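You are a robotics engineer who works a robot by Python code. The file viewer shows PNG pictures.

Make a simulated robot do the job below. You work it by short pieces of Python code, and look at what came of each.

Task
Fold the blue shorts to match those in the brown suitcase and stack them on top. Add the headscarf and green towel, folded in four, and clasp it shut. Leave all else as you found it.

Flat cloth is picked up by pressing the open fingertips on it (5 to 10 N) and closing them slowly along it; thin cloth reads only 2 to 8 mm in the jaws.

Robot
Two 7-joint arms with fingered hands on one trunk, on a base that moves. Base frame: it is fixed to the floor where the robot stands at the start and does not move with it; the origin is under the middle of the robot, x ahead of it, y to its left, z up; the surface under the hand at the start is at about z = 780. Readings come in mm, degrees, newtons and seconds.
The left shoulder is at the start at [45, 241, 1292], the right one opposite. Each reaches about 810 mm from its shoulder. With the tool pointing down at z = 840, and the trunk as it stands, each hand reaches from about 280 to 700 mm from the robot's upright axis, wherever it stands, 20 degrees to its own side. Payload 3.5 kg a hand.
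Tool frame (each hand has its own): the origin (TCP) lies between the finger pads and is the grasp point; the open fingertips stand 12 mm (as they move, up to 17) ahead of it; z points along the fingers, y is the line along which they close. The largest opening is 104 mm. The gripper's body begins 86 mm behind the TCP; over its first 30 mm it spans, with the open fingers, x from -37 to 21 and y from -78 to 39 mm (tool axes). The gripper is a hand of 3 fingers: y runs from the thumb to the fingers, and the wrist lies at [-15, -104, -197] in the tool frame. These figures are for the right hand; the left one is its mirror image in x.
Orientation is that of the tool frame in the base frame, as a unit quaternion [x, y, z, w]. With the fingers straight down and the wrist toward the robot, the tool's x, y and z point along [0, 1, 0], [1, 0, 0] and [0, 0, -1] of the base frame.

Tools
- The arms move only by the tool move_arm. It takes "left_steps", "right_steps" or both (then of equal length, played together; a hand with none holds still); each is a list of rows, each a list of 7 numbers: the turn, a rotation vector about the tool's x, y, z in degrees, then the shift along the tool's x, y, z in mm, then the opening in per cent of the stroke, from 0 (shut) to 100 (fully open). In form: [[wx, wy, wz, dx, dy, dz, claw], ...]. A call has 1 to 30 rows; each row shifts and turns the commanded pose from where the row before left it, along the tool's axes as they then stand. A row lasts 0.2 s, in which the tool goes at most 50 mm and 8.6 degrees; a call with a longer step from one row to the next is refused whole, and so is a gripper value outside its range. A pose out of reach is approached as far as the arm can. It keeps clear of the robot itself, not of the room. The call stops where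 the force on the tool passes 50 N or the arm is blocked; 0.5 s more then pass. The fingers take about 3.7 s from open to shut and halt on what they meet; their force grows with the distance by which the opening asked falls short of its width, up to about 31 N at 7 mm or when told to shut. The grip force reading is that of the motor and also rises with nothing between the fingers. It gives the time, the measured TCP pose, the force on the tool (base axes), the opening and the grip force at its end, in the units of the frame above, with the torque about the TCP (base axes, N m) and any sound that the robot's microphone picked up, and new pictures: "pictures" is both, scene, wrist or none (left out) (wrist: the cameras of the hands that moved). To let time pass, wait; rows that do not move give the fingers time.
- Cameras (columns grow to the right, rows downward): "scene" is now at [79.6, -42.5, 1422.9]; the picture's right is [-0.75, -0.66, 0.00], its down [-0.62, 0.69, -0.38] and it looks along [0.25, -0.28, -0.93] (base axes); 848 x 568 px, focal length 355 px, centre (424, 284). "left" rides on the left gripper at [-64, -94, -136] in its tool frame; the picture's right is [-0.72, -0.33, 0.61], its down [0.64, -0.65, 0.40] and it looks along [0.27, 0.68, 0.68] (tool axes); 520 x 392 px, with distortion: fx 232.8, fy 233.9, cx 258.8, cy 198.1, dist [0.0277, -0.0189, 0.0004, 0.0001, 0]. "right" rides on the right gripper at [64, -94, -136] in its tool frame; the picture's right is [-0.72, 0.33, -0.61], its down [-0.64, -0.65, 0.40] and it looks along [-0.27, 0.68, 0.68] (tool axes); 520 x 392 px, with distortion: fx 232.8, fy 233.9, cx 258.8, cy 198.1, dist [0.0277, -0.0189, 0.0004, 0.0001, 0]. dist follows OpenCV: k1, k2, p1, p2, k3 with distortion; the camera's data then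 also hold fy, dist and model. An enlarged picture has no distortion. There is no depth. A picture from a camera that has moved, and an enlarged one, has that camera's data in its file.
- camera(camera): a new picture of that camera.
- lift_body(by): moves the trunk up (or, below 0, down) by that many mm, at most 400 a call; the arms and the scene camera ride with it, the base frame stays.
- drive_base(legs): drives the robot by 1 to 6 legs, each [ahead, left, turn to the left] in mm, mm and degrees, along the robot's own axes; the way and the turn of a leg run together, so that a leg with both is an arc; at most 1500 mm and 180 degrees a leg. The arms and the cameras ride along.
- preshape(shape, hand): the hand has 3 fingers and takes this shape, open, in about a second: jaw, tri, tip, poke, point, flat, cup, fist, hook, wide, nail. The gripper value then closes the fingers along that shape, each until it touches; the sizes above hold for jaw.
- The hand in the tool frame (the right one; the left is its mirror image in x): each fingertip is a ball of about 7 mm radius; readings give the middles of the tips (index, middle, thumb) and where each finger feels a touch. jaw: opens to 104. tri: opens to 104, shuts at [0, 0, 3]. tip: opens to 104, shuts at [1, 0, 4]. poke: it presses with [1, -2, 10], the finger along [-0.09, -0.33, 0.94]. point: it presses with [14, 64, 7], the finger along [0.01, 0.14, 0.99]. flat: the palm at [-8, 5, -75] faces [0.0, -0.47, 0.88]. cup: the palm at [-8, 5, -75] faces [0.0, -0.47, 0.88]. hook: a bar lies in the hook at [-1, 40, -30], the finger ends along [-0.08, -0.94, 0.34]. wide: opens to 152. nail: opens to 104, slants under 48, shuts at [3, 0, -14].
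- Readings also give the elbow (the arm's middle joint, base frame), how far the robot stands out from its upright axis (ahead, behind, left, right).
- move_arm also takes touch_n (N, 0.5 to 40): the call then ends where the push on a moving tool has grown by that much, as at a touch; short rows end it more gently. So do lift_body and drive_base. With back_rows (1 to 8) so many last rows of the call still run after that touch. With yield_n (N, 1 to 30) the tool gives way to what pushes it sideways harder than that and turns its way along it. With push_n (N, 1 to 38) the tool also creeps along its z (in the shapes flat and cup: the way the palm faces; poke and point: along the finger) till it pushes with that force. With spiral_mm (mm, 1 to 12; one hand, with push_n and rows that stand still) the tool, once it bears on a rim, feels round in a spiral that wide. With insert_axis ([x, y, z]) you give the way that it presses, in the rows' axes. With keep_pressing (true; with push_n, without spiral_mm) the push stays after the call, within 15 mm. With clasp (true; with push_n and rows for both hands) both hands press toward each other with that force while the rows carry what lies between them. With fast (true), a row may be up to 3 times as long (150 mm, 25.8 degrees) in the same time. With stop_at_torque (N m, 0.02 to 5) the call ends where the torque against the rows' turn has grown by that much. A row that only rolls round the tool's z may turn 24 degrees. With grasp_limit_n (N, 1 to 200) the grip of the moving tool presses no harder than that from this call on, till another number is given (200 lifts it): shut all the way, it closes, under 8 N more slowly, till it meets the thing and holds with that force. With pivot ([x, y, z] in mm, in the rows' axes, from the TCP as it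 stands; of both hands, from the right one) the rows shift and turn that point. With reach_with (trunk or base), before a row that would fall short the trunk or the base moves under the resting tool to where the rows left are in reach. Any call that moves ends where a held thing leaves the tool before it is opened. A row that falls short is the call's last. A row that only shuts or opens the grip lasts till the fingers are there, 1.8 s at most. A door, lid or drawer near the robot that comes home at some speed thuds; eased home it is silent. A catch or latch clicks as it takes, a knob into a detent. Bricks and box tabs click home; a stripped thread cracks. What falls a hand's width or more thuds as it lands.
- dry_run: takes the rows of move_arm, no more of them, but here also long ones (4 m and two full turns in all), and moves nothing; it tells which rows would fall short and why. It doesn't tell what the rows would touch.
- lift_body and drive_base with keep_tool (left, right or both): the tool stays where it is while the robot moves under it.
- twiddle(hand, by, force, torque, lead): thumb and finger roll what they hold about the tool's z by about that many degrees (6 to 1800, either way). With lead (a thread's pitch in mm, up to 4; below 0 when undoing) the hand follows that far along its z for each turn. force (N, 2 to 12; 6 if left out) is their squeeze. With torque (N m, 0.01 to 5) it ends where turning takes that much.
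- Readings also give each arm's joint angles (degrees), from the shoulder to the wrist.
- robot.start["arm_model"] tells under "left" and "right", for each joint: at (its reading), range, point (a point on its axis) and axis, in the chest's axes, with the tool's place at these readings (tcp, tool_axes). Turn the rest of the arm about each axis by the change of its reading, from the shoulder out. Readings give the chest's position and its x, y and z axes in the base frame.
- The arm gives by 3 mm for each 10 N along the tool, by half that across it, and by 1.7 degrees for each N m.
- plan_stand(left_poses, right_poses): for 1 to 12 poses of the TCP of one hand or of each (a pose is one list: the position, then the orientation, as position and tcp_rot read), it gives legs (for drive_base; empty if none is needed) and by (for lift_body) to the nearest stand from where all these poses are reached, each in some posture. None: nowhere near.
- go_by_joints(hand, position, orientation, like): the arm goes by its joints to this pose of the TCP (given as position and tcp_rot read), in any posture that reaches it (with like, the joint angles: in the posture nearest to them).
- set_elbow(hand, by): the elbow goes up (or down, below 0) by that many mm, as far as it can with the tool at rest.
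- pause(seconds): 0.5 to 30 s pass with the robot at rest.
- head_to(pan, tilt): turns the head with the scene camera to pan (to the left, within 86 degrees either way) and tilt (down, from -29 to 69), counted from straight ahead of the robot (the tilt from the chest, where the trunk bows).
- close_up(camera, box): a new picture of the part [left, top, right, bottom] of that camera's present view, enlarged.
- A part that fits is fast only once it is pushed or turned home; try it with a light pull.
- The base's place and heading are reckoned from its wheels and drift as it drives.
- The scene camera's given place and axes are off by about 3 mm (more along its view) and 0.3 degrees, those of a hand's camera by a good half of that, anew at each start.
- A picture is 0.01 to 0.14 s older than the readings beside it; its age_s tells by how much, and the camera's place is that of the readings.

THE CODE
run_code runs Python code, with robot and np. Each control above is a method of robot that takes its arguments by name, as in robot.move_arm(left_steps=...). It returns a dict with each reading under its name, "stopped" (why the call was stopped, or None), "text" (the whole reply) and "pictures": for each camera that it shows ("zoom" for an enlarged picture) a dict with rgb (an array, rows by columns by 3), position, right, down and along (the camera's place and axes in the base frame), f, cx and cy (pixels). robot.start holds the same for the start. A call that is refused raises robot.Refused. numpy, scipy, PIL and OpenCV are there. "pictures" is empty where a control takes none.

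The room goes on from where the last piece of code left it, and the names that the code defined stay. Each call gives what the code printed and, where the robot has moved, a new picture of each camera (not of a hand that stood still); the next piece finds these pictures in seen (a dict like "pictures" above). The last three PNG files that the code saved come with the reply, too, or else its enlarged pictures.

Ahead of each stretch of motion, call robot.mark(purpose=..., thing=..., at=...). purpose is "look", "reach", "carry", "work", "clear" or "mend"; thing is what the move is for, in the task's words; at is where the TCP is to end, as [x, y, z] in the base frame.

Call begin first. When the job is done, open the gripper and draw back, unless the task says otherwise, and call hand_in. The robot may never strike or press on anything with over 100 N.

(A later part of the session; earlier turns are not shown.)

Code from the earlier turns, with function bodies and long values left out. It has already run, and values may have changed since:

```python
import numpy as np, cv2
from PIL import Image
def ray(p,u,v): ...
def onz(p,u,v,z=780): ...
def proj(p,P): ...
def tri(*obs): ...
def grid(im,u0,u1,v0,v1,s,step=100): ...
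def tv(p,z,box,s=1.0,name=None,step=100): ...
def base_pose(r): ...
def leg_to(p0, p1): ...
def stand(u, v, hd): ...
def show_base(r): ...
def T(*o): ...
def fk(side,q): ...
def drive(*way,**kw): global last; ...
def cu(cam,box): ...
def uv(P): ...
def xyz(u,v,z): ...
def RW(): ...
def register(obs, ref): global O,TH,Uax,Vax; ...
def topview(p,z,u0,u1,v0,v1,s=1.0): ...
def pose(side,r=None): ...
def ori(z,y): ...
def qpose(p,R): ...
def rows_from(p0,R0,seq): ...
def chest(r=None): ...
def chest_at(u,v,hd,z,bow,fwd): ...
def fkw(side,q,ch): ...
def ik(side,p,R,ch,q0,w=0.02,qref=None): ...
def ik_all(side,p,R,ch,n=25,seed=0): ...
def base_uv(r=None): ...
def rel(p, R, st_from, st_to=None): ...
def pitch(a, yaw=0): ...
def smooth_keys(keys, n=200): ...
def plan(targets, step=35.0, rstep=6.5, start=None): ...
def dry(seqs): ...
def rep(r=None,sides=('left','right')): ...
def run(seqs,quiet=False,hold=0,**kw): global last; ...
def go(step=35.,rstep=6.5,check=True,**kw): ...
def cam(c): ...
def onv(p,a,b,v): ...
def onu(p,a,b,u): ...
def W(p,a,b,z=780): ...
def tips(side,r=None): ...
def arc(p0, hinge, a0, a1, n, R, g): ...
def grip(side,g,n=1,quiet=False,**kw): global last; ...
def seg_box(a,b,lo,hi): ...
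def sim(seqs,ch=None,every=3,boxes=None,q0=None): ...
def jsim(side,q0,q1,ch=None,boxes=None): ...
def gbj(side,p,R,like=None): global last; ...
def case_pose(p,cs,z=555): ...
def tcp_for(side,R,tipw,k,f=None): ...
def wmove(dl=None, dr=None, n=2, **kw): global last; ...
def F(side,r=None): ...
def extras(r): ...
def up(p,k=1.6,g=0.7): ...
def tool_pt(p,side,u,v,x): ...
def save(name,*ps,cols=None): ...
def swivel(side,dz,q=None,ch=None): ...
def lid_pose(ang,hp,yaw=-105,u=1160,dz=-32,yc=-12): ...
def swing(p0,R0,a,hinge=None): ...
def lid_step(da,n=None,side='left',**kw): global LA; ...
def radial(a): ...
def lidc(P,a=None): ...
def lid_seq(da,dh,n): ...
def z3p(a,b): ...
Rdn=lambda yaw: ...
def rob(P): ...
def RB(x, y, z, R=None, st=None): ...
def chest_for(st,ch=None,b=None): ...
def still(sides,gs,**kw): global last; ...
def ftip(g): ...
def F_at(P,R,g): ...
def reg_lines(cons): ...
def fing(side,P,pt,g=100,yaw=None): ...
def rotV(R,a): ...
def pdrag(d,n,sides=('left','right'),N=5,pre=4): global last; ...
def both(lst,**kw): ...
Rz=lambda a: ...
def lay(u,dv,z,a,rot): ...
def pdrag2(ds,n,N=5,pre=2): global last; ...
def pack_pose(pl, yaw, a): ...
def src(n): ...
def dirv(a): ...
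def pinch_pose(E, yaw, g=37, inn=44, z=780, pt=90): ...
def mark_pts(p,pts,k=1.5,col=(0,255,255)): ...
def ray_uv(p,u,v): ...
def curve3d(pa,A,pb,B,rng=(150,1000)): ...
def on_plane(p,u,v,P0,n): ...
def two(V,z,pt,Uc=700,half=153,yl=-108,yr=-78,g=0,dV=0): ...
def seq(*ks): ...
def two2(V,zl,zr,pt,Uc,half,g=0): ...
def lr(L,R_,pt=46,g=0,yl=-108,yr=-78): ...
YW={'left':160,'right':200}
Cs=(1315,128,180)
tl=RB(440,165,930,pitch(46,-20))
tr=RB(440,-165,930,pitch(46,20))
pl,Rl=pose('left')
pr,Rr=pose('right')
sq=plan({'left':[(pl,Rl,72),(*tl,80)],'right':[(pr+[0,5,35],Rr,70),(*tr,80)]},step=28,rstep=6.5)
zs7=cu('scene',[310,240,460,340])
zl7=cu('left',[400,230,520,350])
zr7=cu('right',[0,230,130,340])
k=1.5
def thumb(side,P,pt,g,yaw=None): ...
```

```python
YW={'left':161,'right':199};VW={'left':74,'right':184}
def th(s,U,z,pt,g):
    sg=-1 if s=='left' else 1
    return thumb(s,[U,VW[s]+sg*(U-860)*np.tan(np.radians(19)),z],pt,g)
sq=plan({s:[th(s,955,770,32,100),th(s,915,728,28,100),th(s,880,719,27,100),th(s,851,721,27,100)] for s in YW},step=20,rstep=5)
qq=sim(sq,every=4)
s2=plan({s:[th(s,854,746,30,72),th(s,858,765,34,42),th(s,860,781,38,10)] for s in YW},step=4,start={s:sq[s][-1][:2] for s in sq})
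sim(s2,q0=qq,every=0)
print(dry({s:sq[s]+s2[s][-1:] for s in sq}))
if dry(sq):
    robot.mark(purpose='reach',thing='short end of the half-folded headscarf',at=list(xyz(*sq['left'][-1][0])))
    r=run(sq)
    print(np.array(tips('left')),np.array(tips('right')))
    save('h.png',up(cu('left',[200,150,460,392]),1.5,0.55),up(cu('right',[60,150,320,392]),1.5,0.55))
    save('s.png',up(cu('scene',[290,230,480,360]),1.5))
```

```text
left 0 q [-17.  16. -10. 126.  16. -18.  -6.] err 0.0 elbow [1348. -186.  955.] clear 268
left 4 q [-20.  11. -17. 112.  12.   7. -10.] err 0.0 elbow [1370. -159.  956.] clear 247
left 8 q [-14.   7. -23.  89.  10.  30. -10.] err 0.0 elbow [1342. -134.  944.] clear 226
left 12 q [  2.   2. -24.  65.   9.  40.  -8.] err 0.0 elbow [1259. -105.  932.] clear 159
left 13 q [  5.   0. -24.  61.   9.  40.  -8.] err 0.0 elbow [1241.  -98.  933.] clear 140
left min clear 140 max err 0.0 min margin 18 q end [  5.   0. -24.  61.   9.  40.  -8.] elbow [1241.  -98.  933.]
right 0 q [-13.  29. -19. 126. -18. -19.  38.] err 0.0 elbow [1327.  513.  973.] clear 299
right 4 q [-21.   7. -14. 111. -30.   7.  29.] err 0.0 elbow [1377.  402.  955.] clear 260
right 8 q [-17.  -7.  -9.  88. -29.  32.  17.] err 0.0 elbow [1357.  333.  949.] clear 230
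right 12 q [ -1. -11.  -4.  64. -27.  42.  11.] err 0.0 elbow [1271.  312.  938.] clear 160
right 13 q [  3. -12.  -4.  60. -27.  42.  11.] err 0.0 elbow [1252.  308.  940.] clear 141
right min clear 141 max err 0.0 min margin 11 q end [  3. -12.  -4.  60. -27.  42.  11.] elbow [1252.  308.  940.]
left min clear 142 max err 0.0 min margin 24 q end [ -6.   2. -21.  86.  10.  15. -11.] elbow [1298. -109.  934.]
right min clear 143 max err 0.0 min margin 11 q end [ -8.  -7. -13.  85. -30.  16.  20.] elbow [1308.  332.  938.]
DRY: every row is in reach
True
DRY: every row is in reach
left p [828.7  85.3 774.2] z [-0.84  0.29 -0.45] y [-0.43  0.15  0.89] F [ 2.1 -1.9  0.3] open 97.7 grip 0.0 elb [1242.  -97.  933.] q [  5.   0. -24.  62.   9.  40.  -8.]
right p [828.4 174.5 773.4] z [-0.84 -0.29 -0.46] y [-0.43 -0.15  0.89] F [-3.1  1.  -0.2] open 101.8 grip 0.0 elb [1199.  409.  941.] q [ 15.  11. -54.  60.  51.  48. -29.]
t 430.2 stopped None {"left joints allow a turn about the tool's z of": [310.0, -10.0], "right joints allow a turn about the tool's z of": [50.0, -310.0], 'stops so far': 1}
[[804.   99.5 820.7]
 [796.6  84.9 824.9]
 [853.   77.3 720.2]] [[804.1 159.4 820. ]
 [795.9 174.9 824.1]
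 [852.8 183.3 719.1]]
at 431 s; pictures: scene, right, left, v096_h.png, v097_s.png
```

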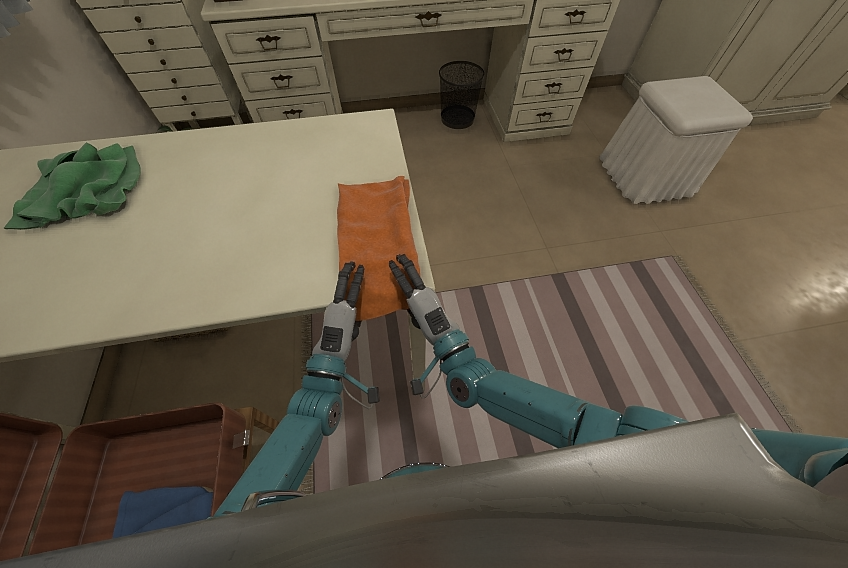

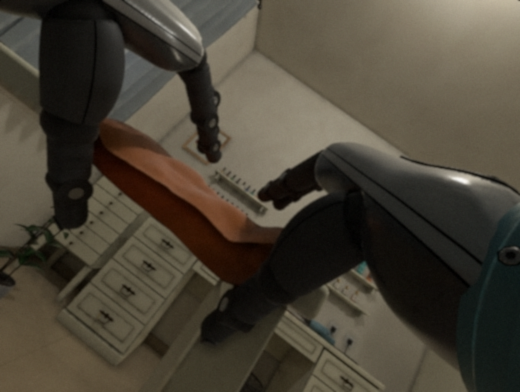

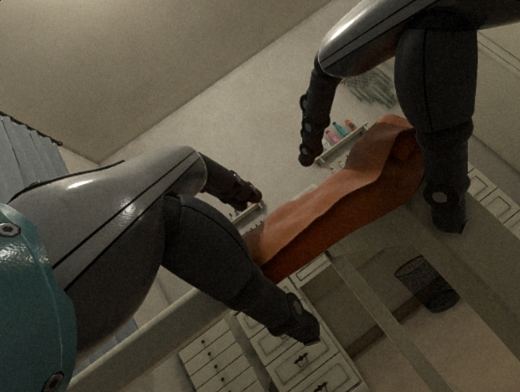

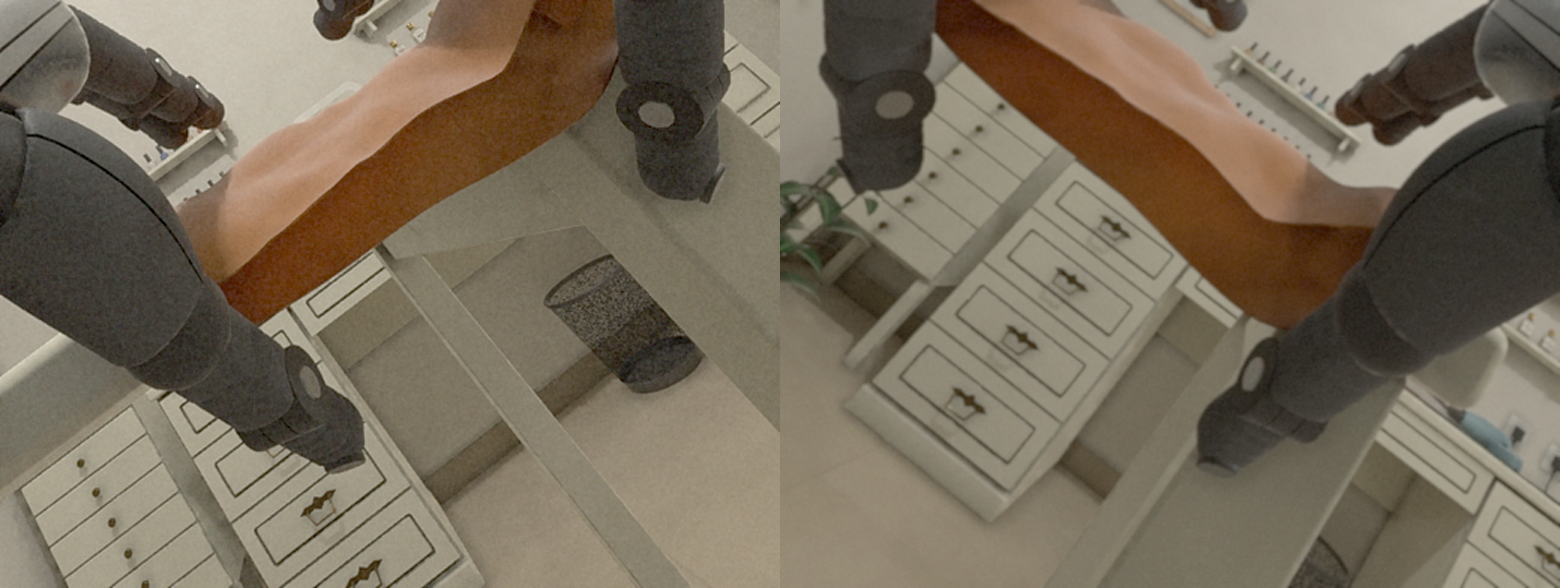

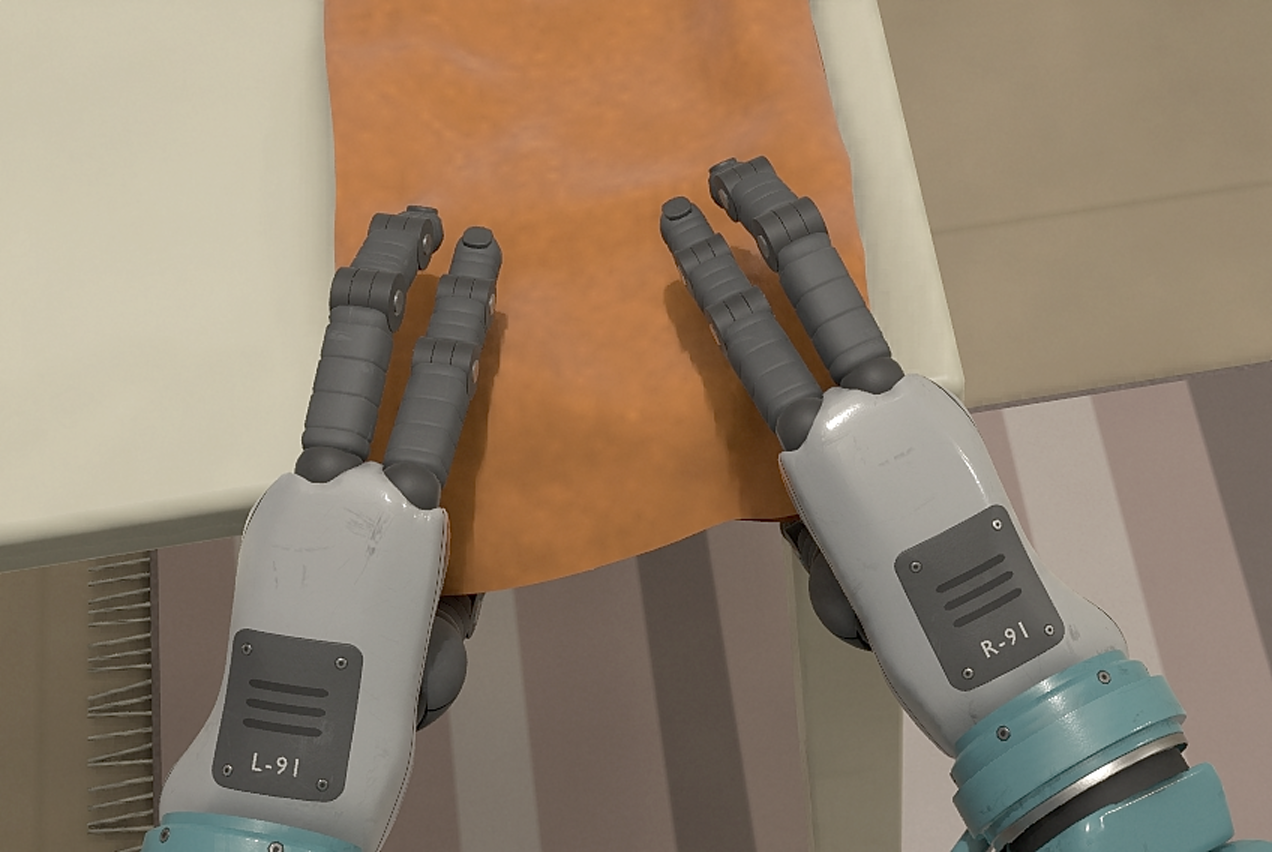

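```python
s2=plan({s:[th(s,860,742,30,76),th(s,865,762,34,46),th(s,861,781,38,12)] for s in YW},step=3.6)
print(len(s2['left']))
if dry(s2):
    robot.mark(purpose='work',thing='clamp the headscarf',at=list(xyz(*s2['left'][-1][0])))
    r=run(s2)
    if not r['stopped']:
        r=still(('left','right'),[6,0,0]);rep(r)
    print(np.array(tips('left')),np.array(tips('right')))
    save('h.png',up(cu('left',[200,100,460,330]),1.5,0.55),up(cu('right',[60,100,320,330]),1.5,0.55))
    save('s.png',up(cu('scene',[290,230,480,360]),1.5))
```

```text
10
DRY: every row is in reach
left p [854.7  75.1 793.7] z [-0.75  0.26 -0.61] y [-0.58  0.2   0.79] F [ 1.4 -1.2  0.3] open 57.1 grip 0.1 elb [1299. -109.  935.] q [ -6.   2. -21.  86.  10.  15. -12.]
right p [855.7 182.  793.8] z [-0.74 -0.26 -0.62] y [-0.58 -0.2   0.79] F [-2.1  1.   0.3] open 40.3 grip 18.3 elb [1259.  433.  938.] q [  3.  15. -42.  86.  65.  26. -52.]
t 435.9 stopped None {"left joints allow a turn about the tool's z of": [140.0, 0.0], "right joints allow a turn about the tool's z of": [40.0, -310.0], 'stops so far': 1}
left p [855.   75.  793.9] z [-0.75  0.26 -0.61] y [-0.58  0.2   0.79] F [ 1.9 -1.3  1.8] open 0.0 grip 30.9 elb [1299. -110.  935.] q [ -6.   2. -21.  86.  10.  15. -12.]
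right p [855.5 182.  793.7] z [-0.74 -0.26 -0.62] y [-0.58 -0.2   0.79] F [-2.1  0.6  0.6] open 2.9 grip 31.5 elb [1259.  433.  938.] q [  3.  15. -42.  86.  65.  26. -52.]
t 438.0 stopped None {'left_mean force': [0.82, -1.71, 0.69], 'right_mean force': [-1.55, 1.82, 0.49], "left joints allow a turn about the tool's z of": [140.0, 0.0], "right joints allow a turn about the tool's z of": [40.0, -310.0], 'stops so far': 1}
[[854.7  81.8 791.8]
 [849.3  66.1 792.1]
 [861.   73.6 783.2]] [[838.6 170.2 812.5]
 [858.1 193.8 787. ]
 [852.2 172.  811.5]]
at 438 s; pictures: scene, right, left, v098_h.png, v099_s.png
```

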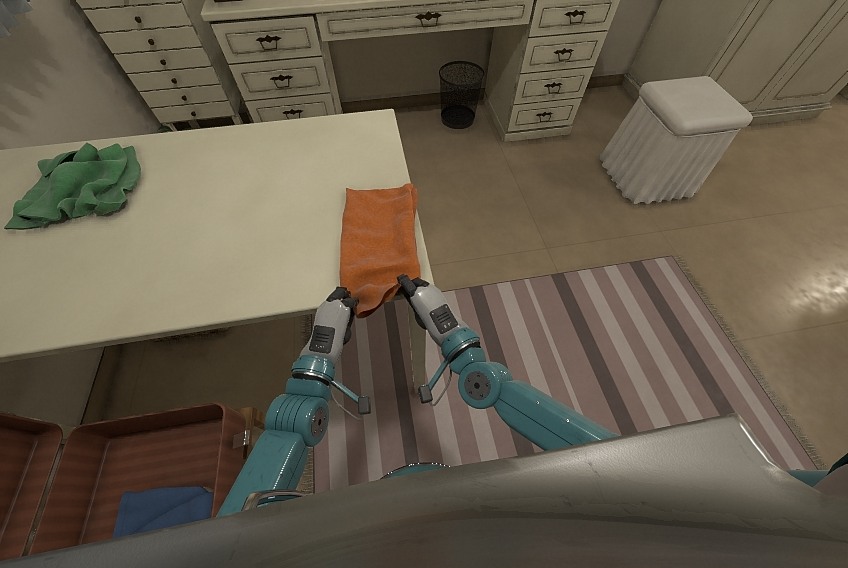

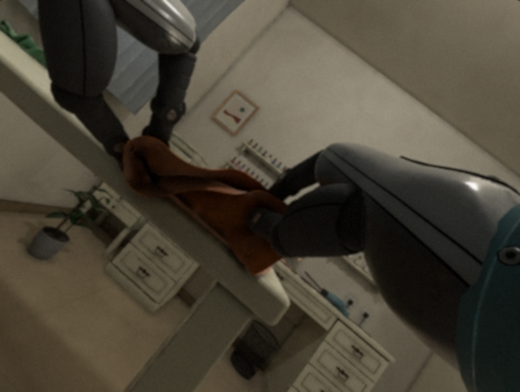

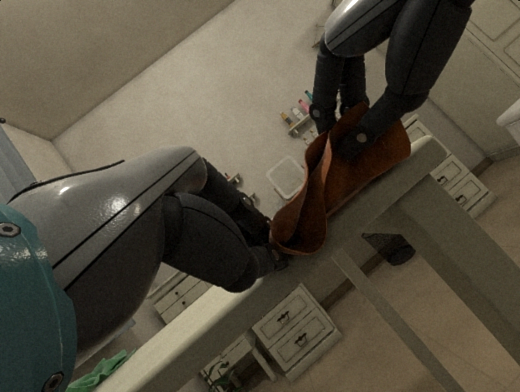

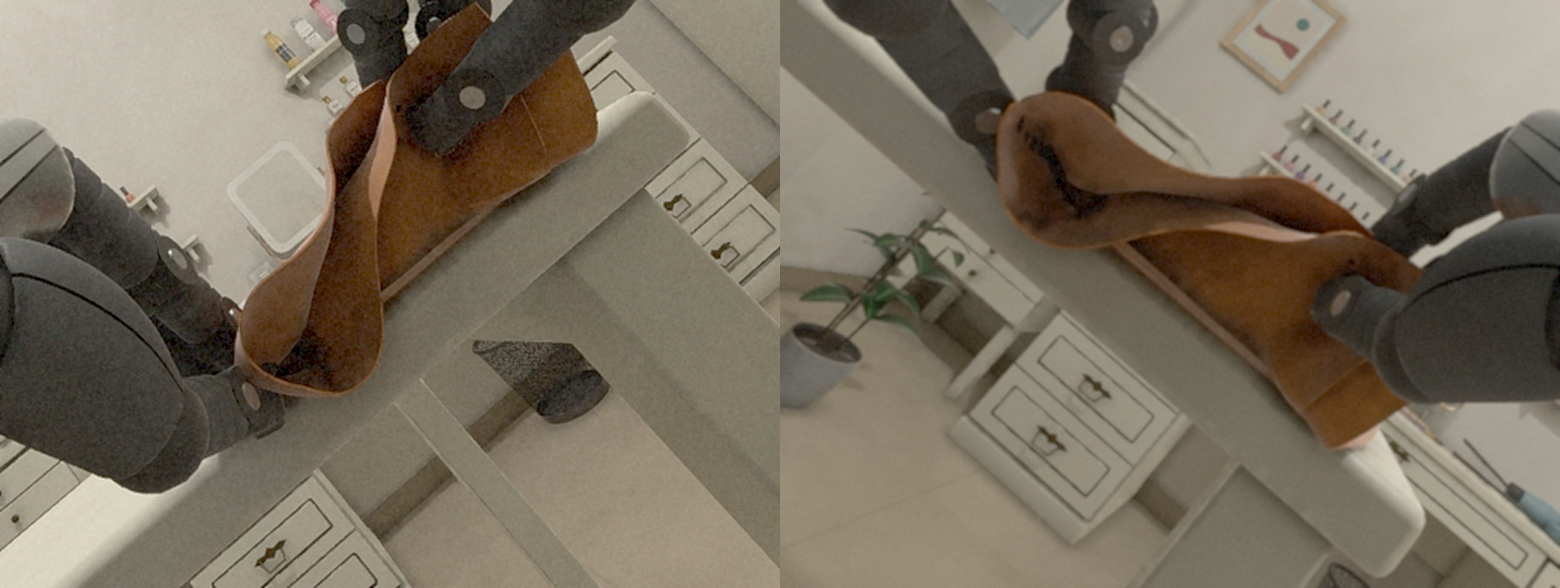

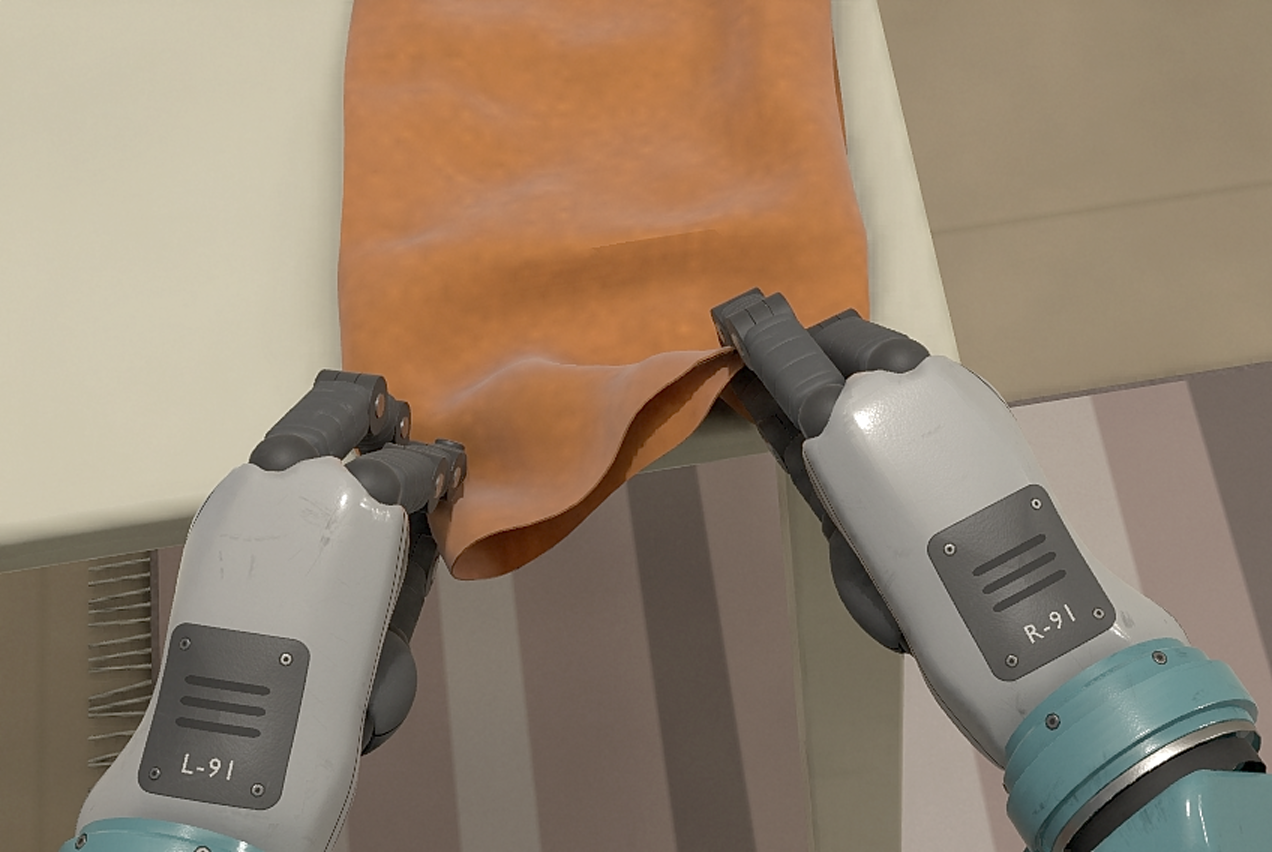

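```python
pl,Rl=pose('left');pr,Rr=pose('right')
sq=plan({'left':[(pl+[10,-8,0],Rl,20),(pl+[42,-20,-8],pitch(34,161),50)],'right':[(pr+[5,2,-3],Rr,0),(pr+[14,4,-10],Rr,0)]},step=5,rstep=3)
print(len(sq['left']))
if dry(sq):
    robot.mark(purpose='mend',thing='regrip the headscarf with the left hand',at=list(xyz(*sq['left'][-1][0])))
    r=run(sq,hold=1)
    print(np.array(tips('left')),np.array(tips('right')))
    zl8=cu('left',[200,100,460,330]);zr8=cu('right',[60,100,320,330]);zs8=cu('scene',[300,240,460,350])
    save('h.png',up(zl8,1.5,0.55),up(zr8,1.5,0.55));save('s.png',up(zs8,1.5))
```

```text
10
DRY: every row is in reach
left p [896.8  55.5 785.7] z [-0.78  0.27 -0.56] y [-0.53  0.18  0.83] F [ 1.4 -0.8  0.5] open 50.5 grip 0.0 elb [1328. -131.  940.] q [-12.   6. -22.  87.  10.  25. -10.]
right p [869.4 185.8 783.8] z [-0.74 -0.26 -0.62] y [-0.58 -0.2   0.79] F [-2.2  1.7 -0.3] open 2.9 grip 31.0 elb [1265.  439.  940.] q [  2.  16. -44.  85.  63.  28. -50.]
t 440.8 stopped None {"left joints allow a turn about the tool's z of": [310.0, -10.0], "right joints allow a turn about the tool's z of": [40.0, -310.0], 'stops so far': 1}
[[878.2  68.2 811.1]
 [872.4  52.2 810.3]
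 [912.   50.1 756. ]] [[852.3 173.8 803.3]
 [872.4 197.  777.9]
 [865.3 176.6 800.5]]
at 441 s; pictures: scene, right, left, v100_h.png, v101_s.png
```

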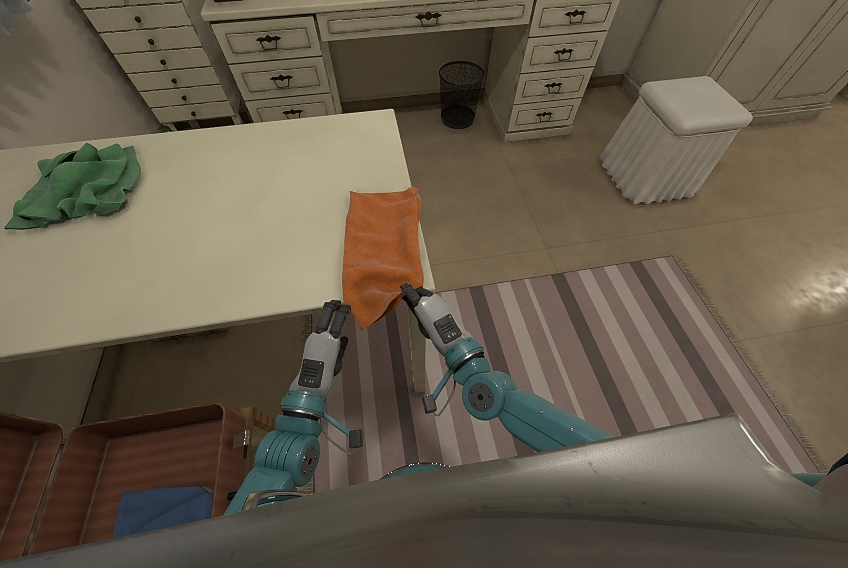

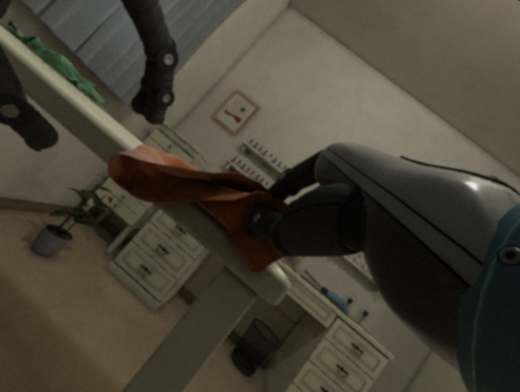

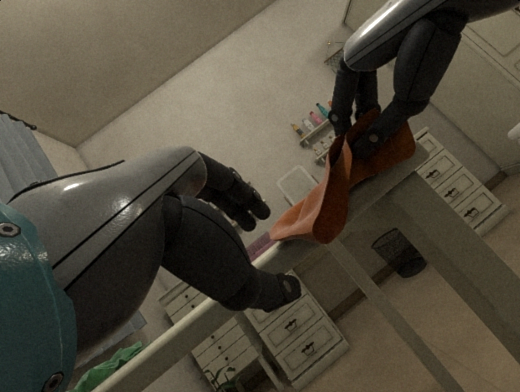

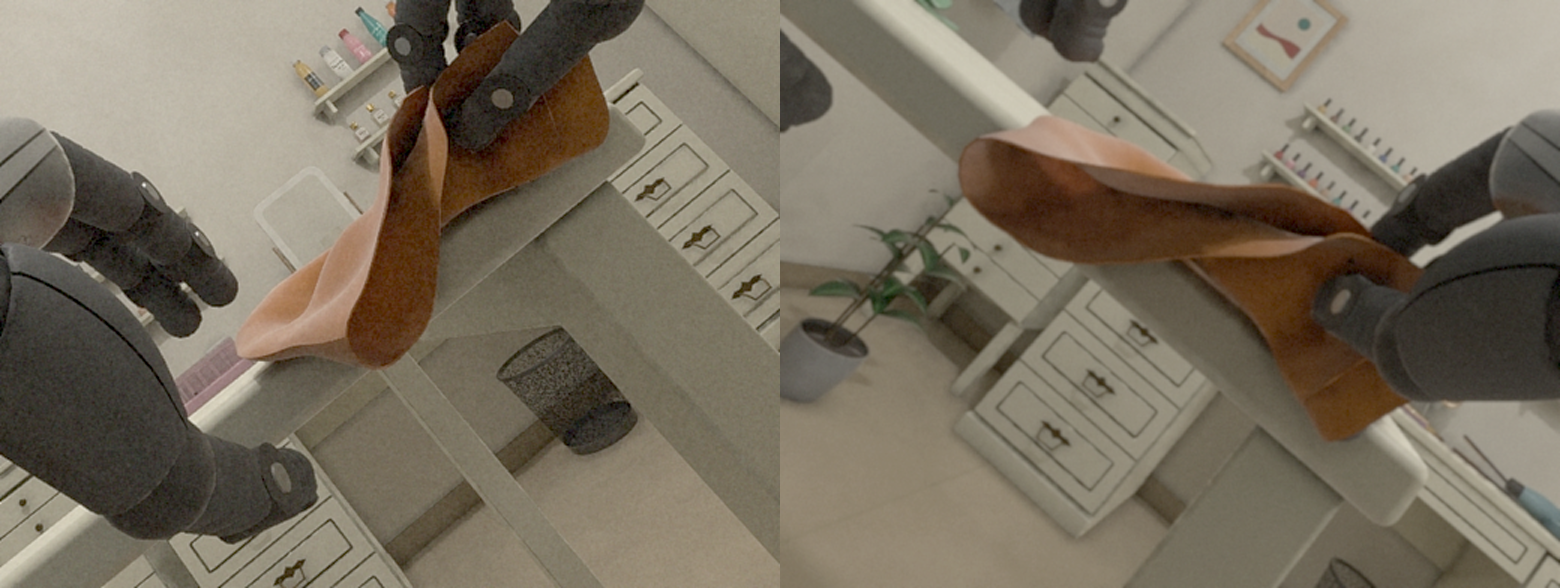

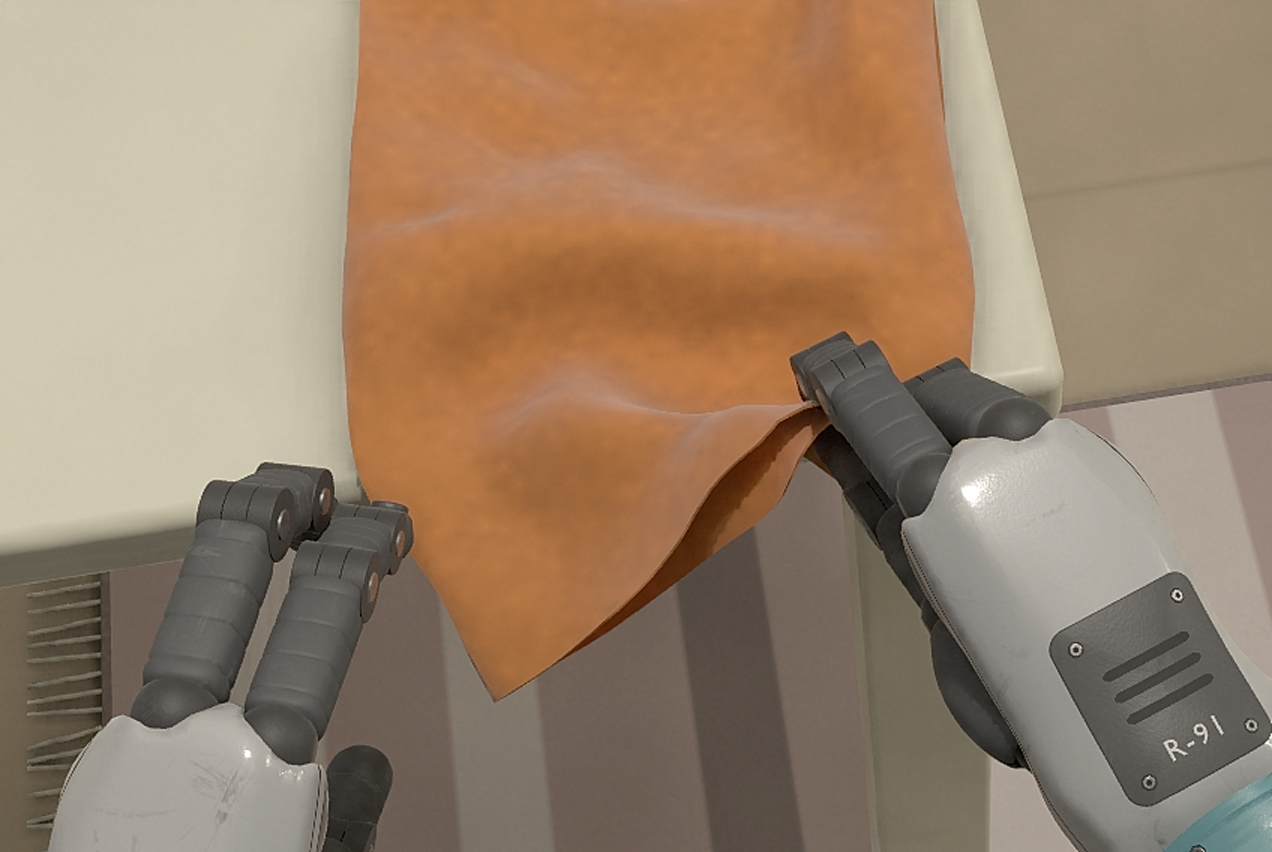

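```python
k=1.5
Cc,_=T((zs8,497/k,700/k),(zl8,365/k,358/k),(zr8,182/k,160/k));print(Cc,_)
Ce=T((zs8,362/k,490/k),(zl8,240/k,352/k));print(Ce)
al=Ce[0]-Cc;al[2]=0;al/=np.linalg.norm(al);inw=np.array([al[1],-al[0],0]);inw*=np.sign(inw[1]);print(al,inw)
Pp=Cc+28*al+21*inw;print(Pp)
```

```text
[900.1  83.8 767.3] [3.2, 3.3, 2.0]
(array([849.2,  57.4, 789.3]), [2.0, 2.0])
[-0.9 -0.5  0. ] [-0.5  0.9  0. ]
[865.6  89.6 767.3]
at 441 s; pictures: none, as the robot has not moved
```

```python
Rl=pitch(32,167)
sq=plan({'left':[(np.array([912,78,772.]),Rl,46),(np.array([888,89,772.]),Rl,40),(np.array([867,94,779.]),Rl,32)]},step=7,rstep=3)
print(len(sq['left']))
if dry(sq):
    r=run(sq,hold=1)
    print(np.array(tips('left')))
    zl8=cu('left',[200,100,460,330]);zr8=cu('right',[60,100,320,330]);zs8=cu('scene',[300,240,460,350])
    save('h.png',up(zl8,1.5,0.55),up(zr8,1.5,0.55));save('s.png',up(zs8,1.5))
```

```text
12
DRY: every row is in reach
left p [866.6  93.4 779.1] z [-0.83  0.19 -0.53] y [-0.51  0.12  0.85] F [ 2.1 -2.   0.1] open 22.0 grip 3.0 elb [1295.  -84.  934.] q [ -5.  -2. -24.  75.  20.  32. -25.]
t 443.9 stopped None {"left joints allow a turn about the tool's z of": [310.0, 0.0], 'stops so far': 1}
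[[858.2 100.7 788.1]
 [852.3  85.6 793. ]
 [871.3  93.5 768.9]]
at 444 s; pictures: scene, left, v102_h.png, v103_s.png
```

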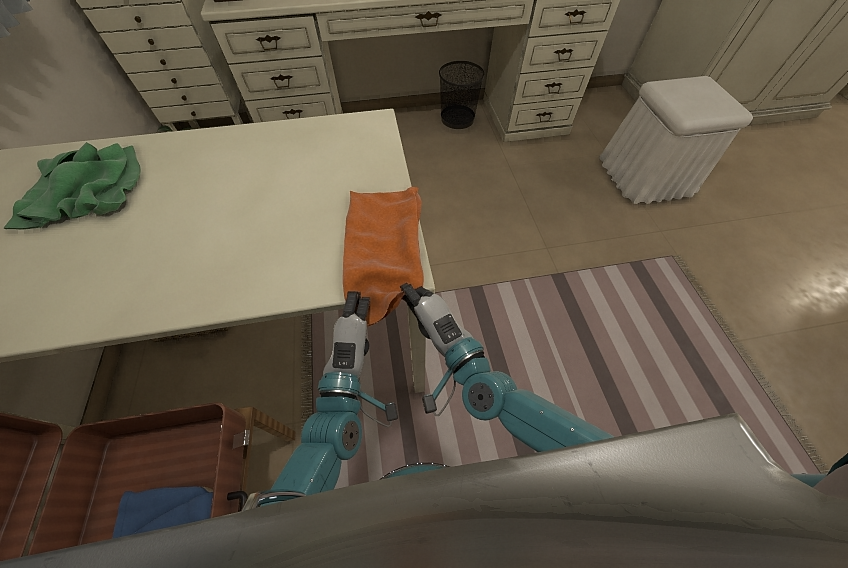

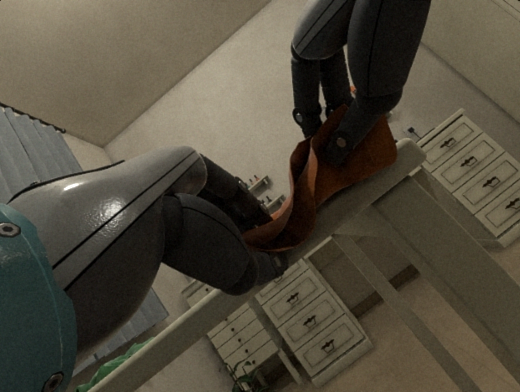

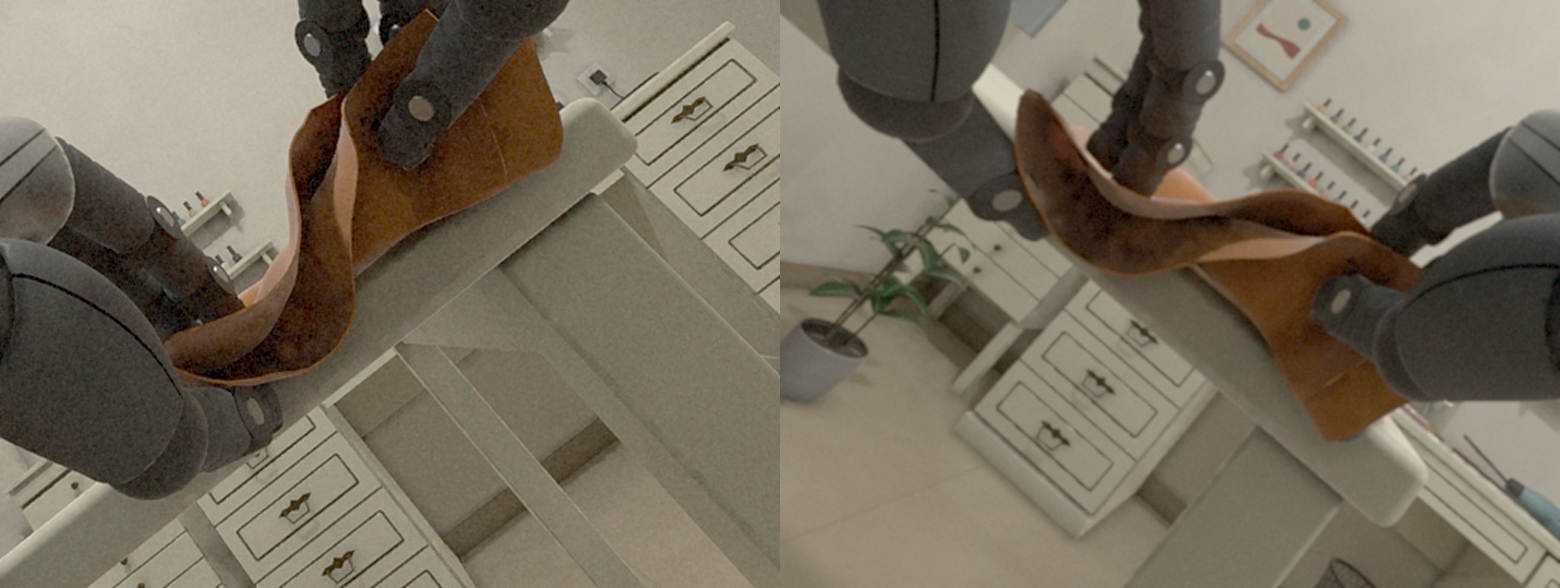

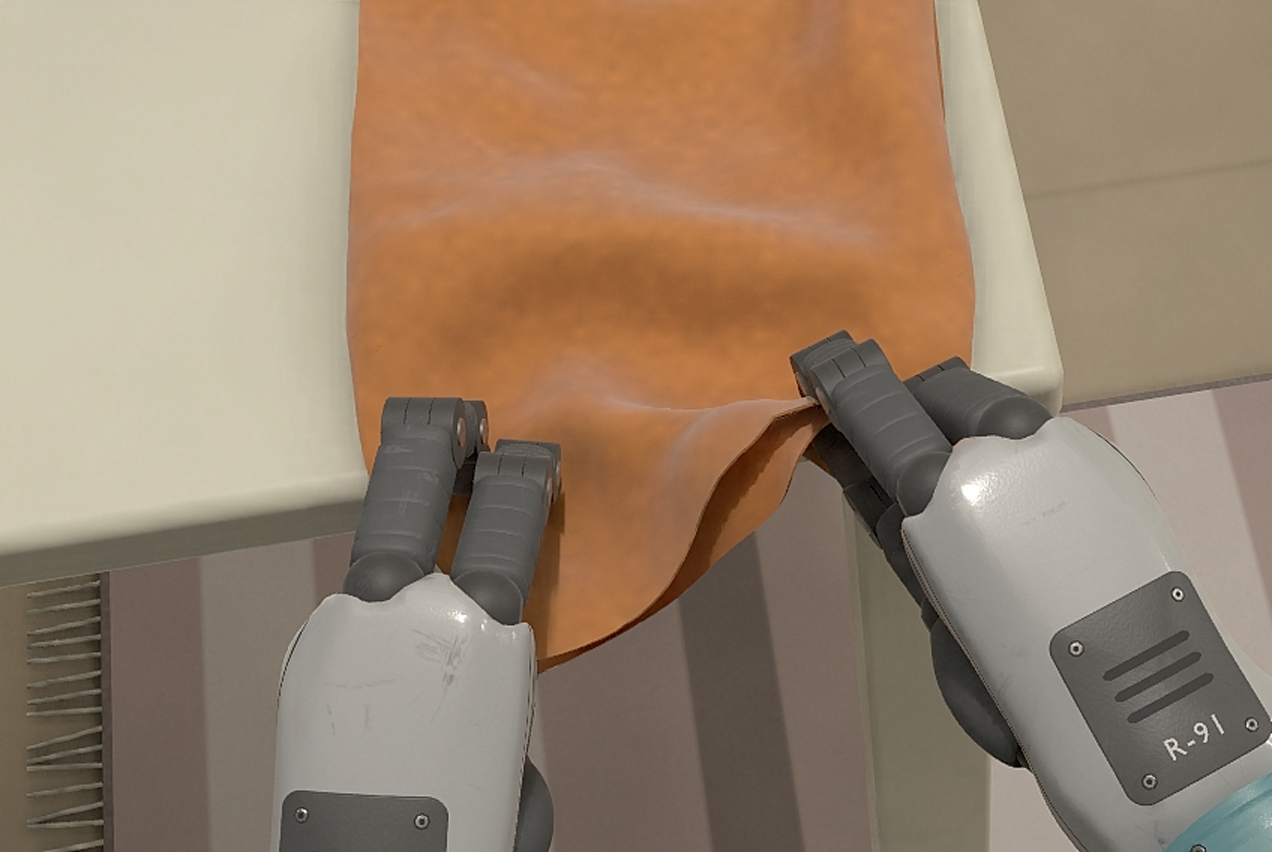

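```python
r=still(('left',),[12,0,0]);rep(r)
print(np.array(tips('left')),r['left_fingertips'],r['right_fingertips'])
zl8=cu('left',[200,100,460,330]);zr8=cu('right',[60,100,320,330]);zs8=cu('scene',[300,240,460,350])
save('h.png',up(zl8,1.5,0.55),up(zr8,1.5,0.55));save('s.png',up(zs8,1.5))
```

```text
left p [867.   93.5 779.1] z [-0.83  0.19 -0.53] y [-0.51  0.12  0.85] F [ 2.6 -1.4  0.8] open 6.4 grip 30.6 elb [1295.  -84.  934.] q [ -5.  -2. -24.  75.  20.  32. -25.]
right p [869.4 185.8 783.9] z [-0.74 -0.26 -0.62] y [-0.58 -0.2   0.79] F [-2.7  0.7 -0.1] open 2.9 grip 31.4 elb [1265.  439.  939.] q [  2.  16. -44.  85.  64.  28. -50.]
t 445.4 stopped None {'left_mean force': [1.21, -2.5, 0.63], 'right_mean force': [-1.95, 1.97, 0.09], "left joints allow a turn about the tool's z of": [310.0, 0.0], 'stops so far': 1}
[[861.5 101.3 784.7]
 [859.8  84.  784. ]
 [869.7  92.5 775.1]] [[-6.3, 8.6, 3.1], [10.9, 6.7, 1.6], [0.3, -4.9, -0.3]] [[5.7, 27.7, 3.8], [-9.8, -9.8, -1.5], [7.3, 17.4, -4.9]]
at 446 s; pictures: scene, left, v104_h.png, v105_s.png
```

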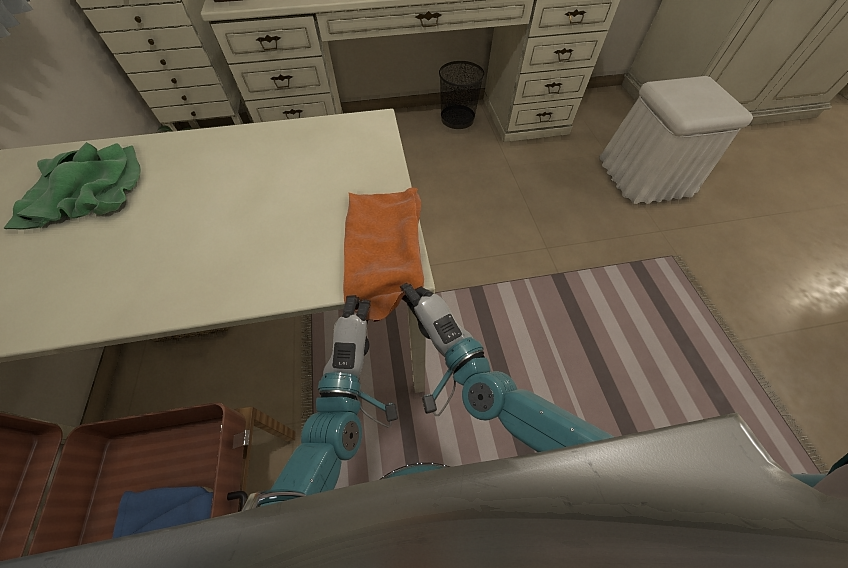

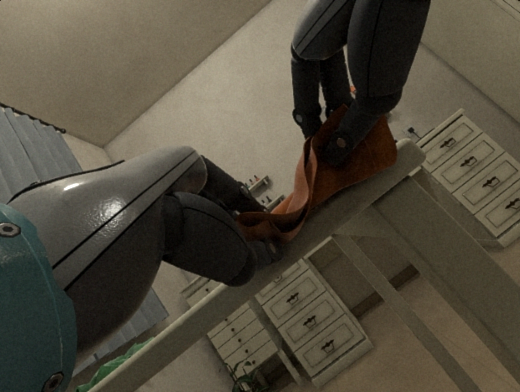

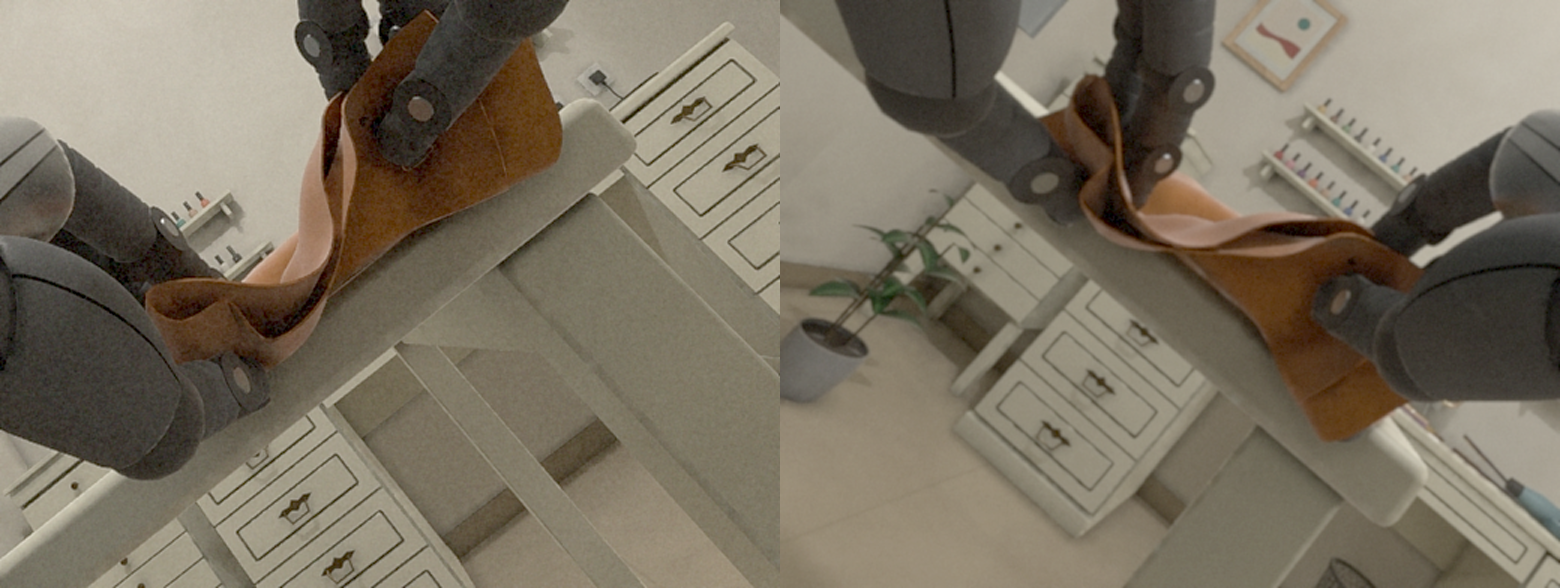

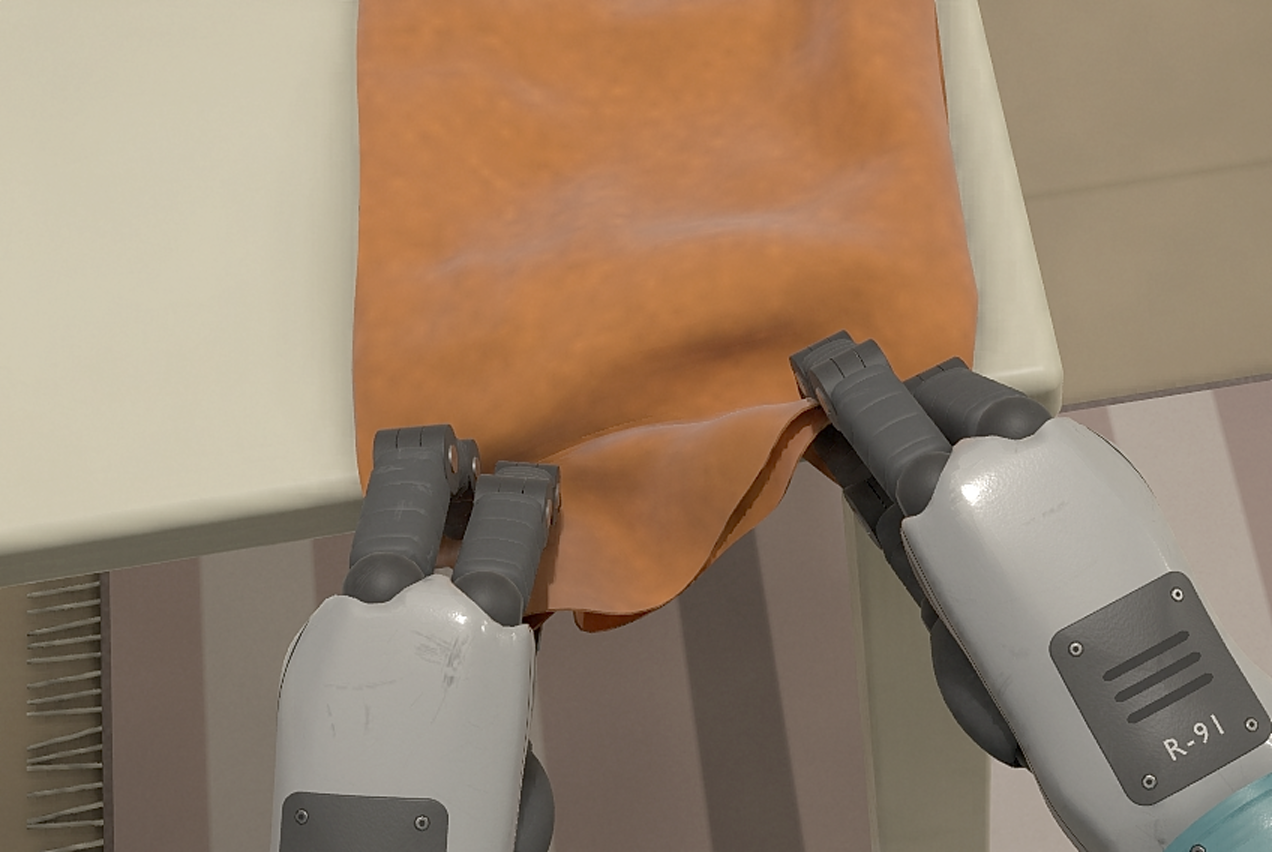

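```python
robot.mark(purpose='mend',thing='regrip the headscarf with the right hand',at=list(xyz(862,188,782)))
r=still(('right',),[36]);print(r['right_fingertips'])
sq=plan({'right':[(np.array([862,189,782.]),pitch(33,197),36)]},step=4,rstep=2)
if dry(sq):
    r=run(sq,hold=1)
    print(np.array(tips('right')))
    zl8=cu('left',[260,60,460,260]);zr8=cu('right',[60,100,320,330]);zs8=cu('scene',[300,240,460,350])
    save('h.png',up(zl8,1.5,0.55),up(zr8,1.5,0.55));save('s.png',up(zs8,1.5))
```

```text
[[7.0, 25.6, 3.5], [-10.9, 26.0, 3.9], [-0.1, -26.5, 2.6]]
DRY: every row is in reach
right p [861.4 189.2 782.9] z [-0.8  -0.24 -0.54] y [-0.52 -0.16  0.84] F [-1.7  0.6 -0.2] open 38.9 grip 0.1 elb [1249.  434.  938.] q [  5.  16. -48.  78.  58.  38. -42.]
t 448.6 stopped None {"right joints allow a turn about the tool's z of": [50.0, -310.0], 'stops so far': 1}
[[847.4 177.6 802.5]
 [841.6 194.6 802.6]
 [873.  192.9 759.2]]
at 449 s; pictures: scene, right, v106_h.png, v107_s.png
```

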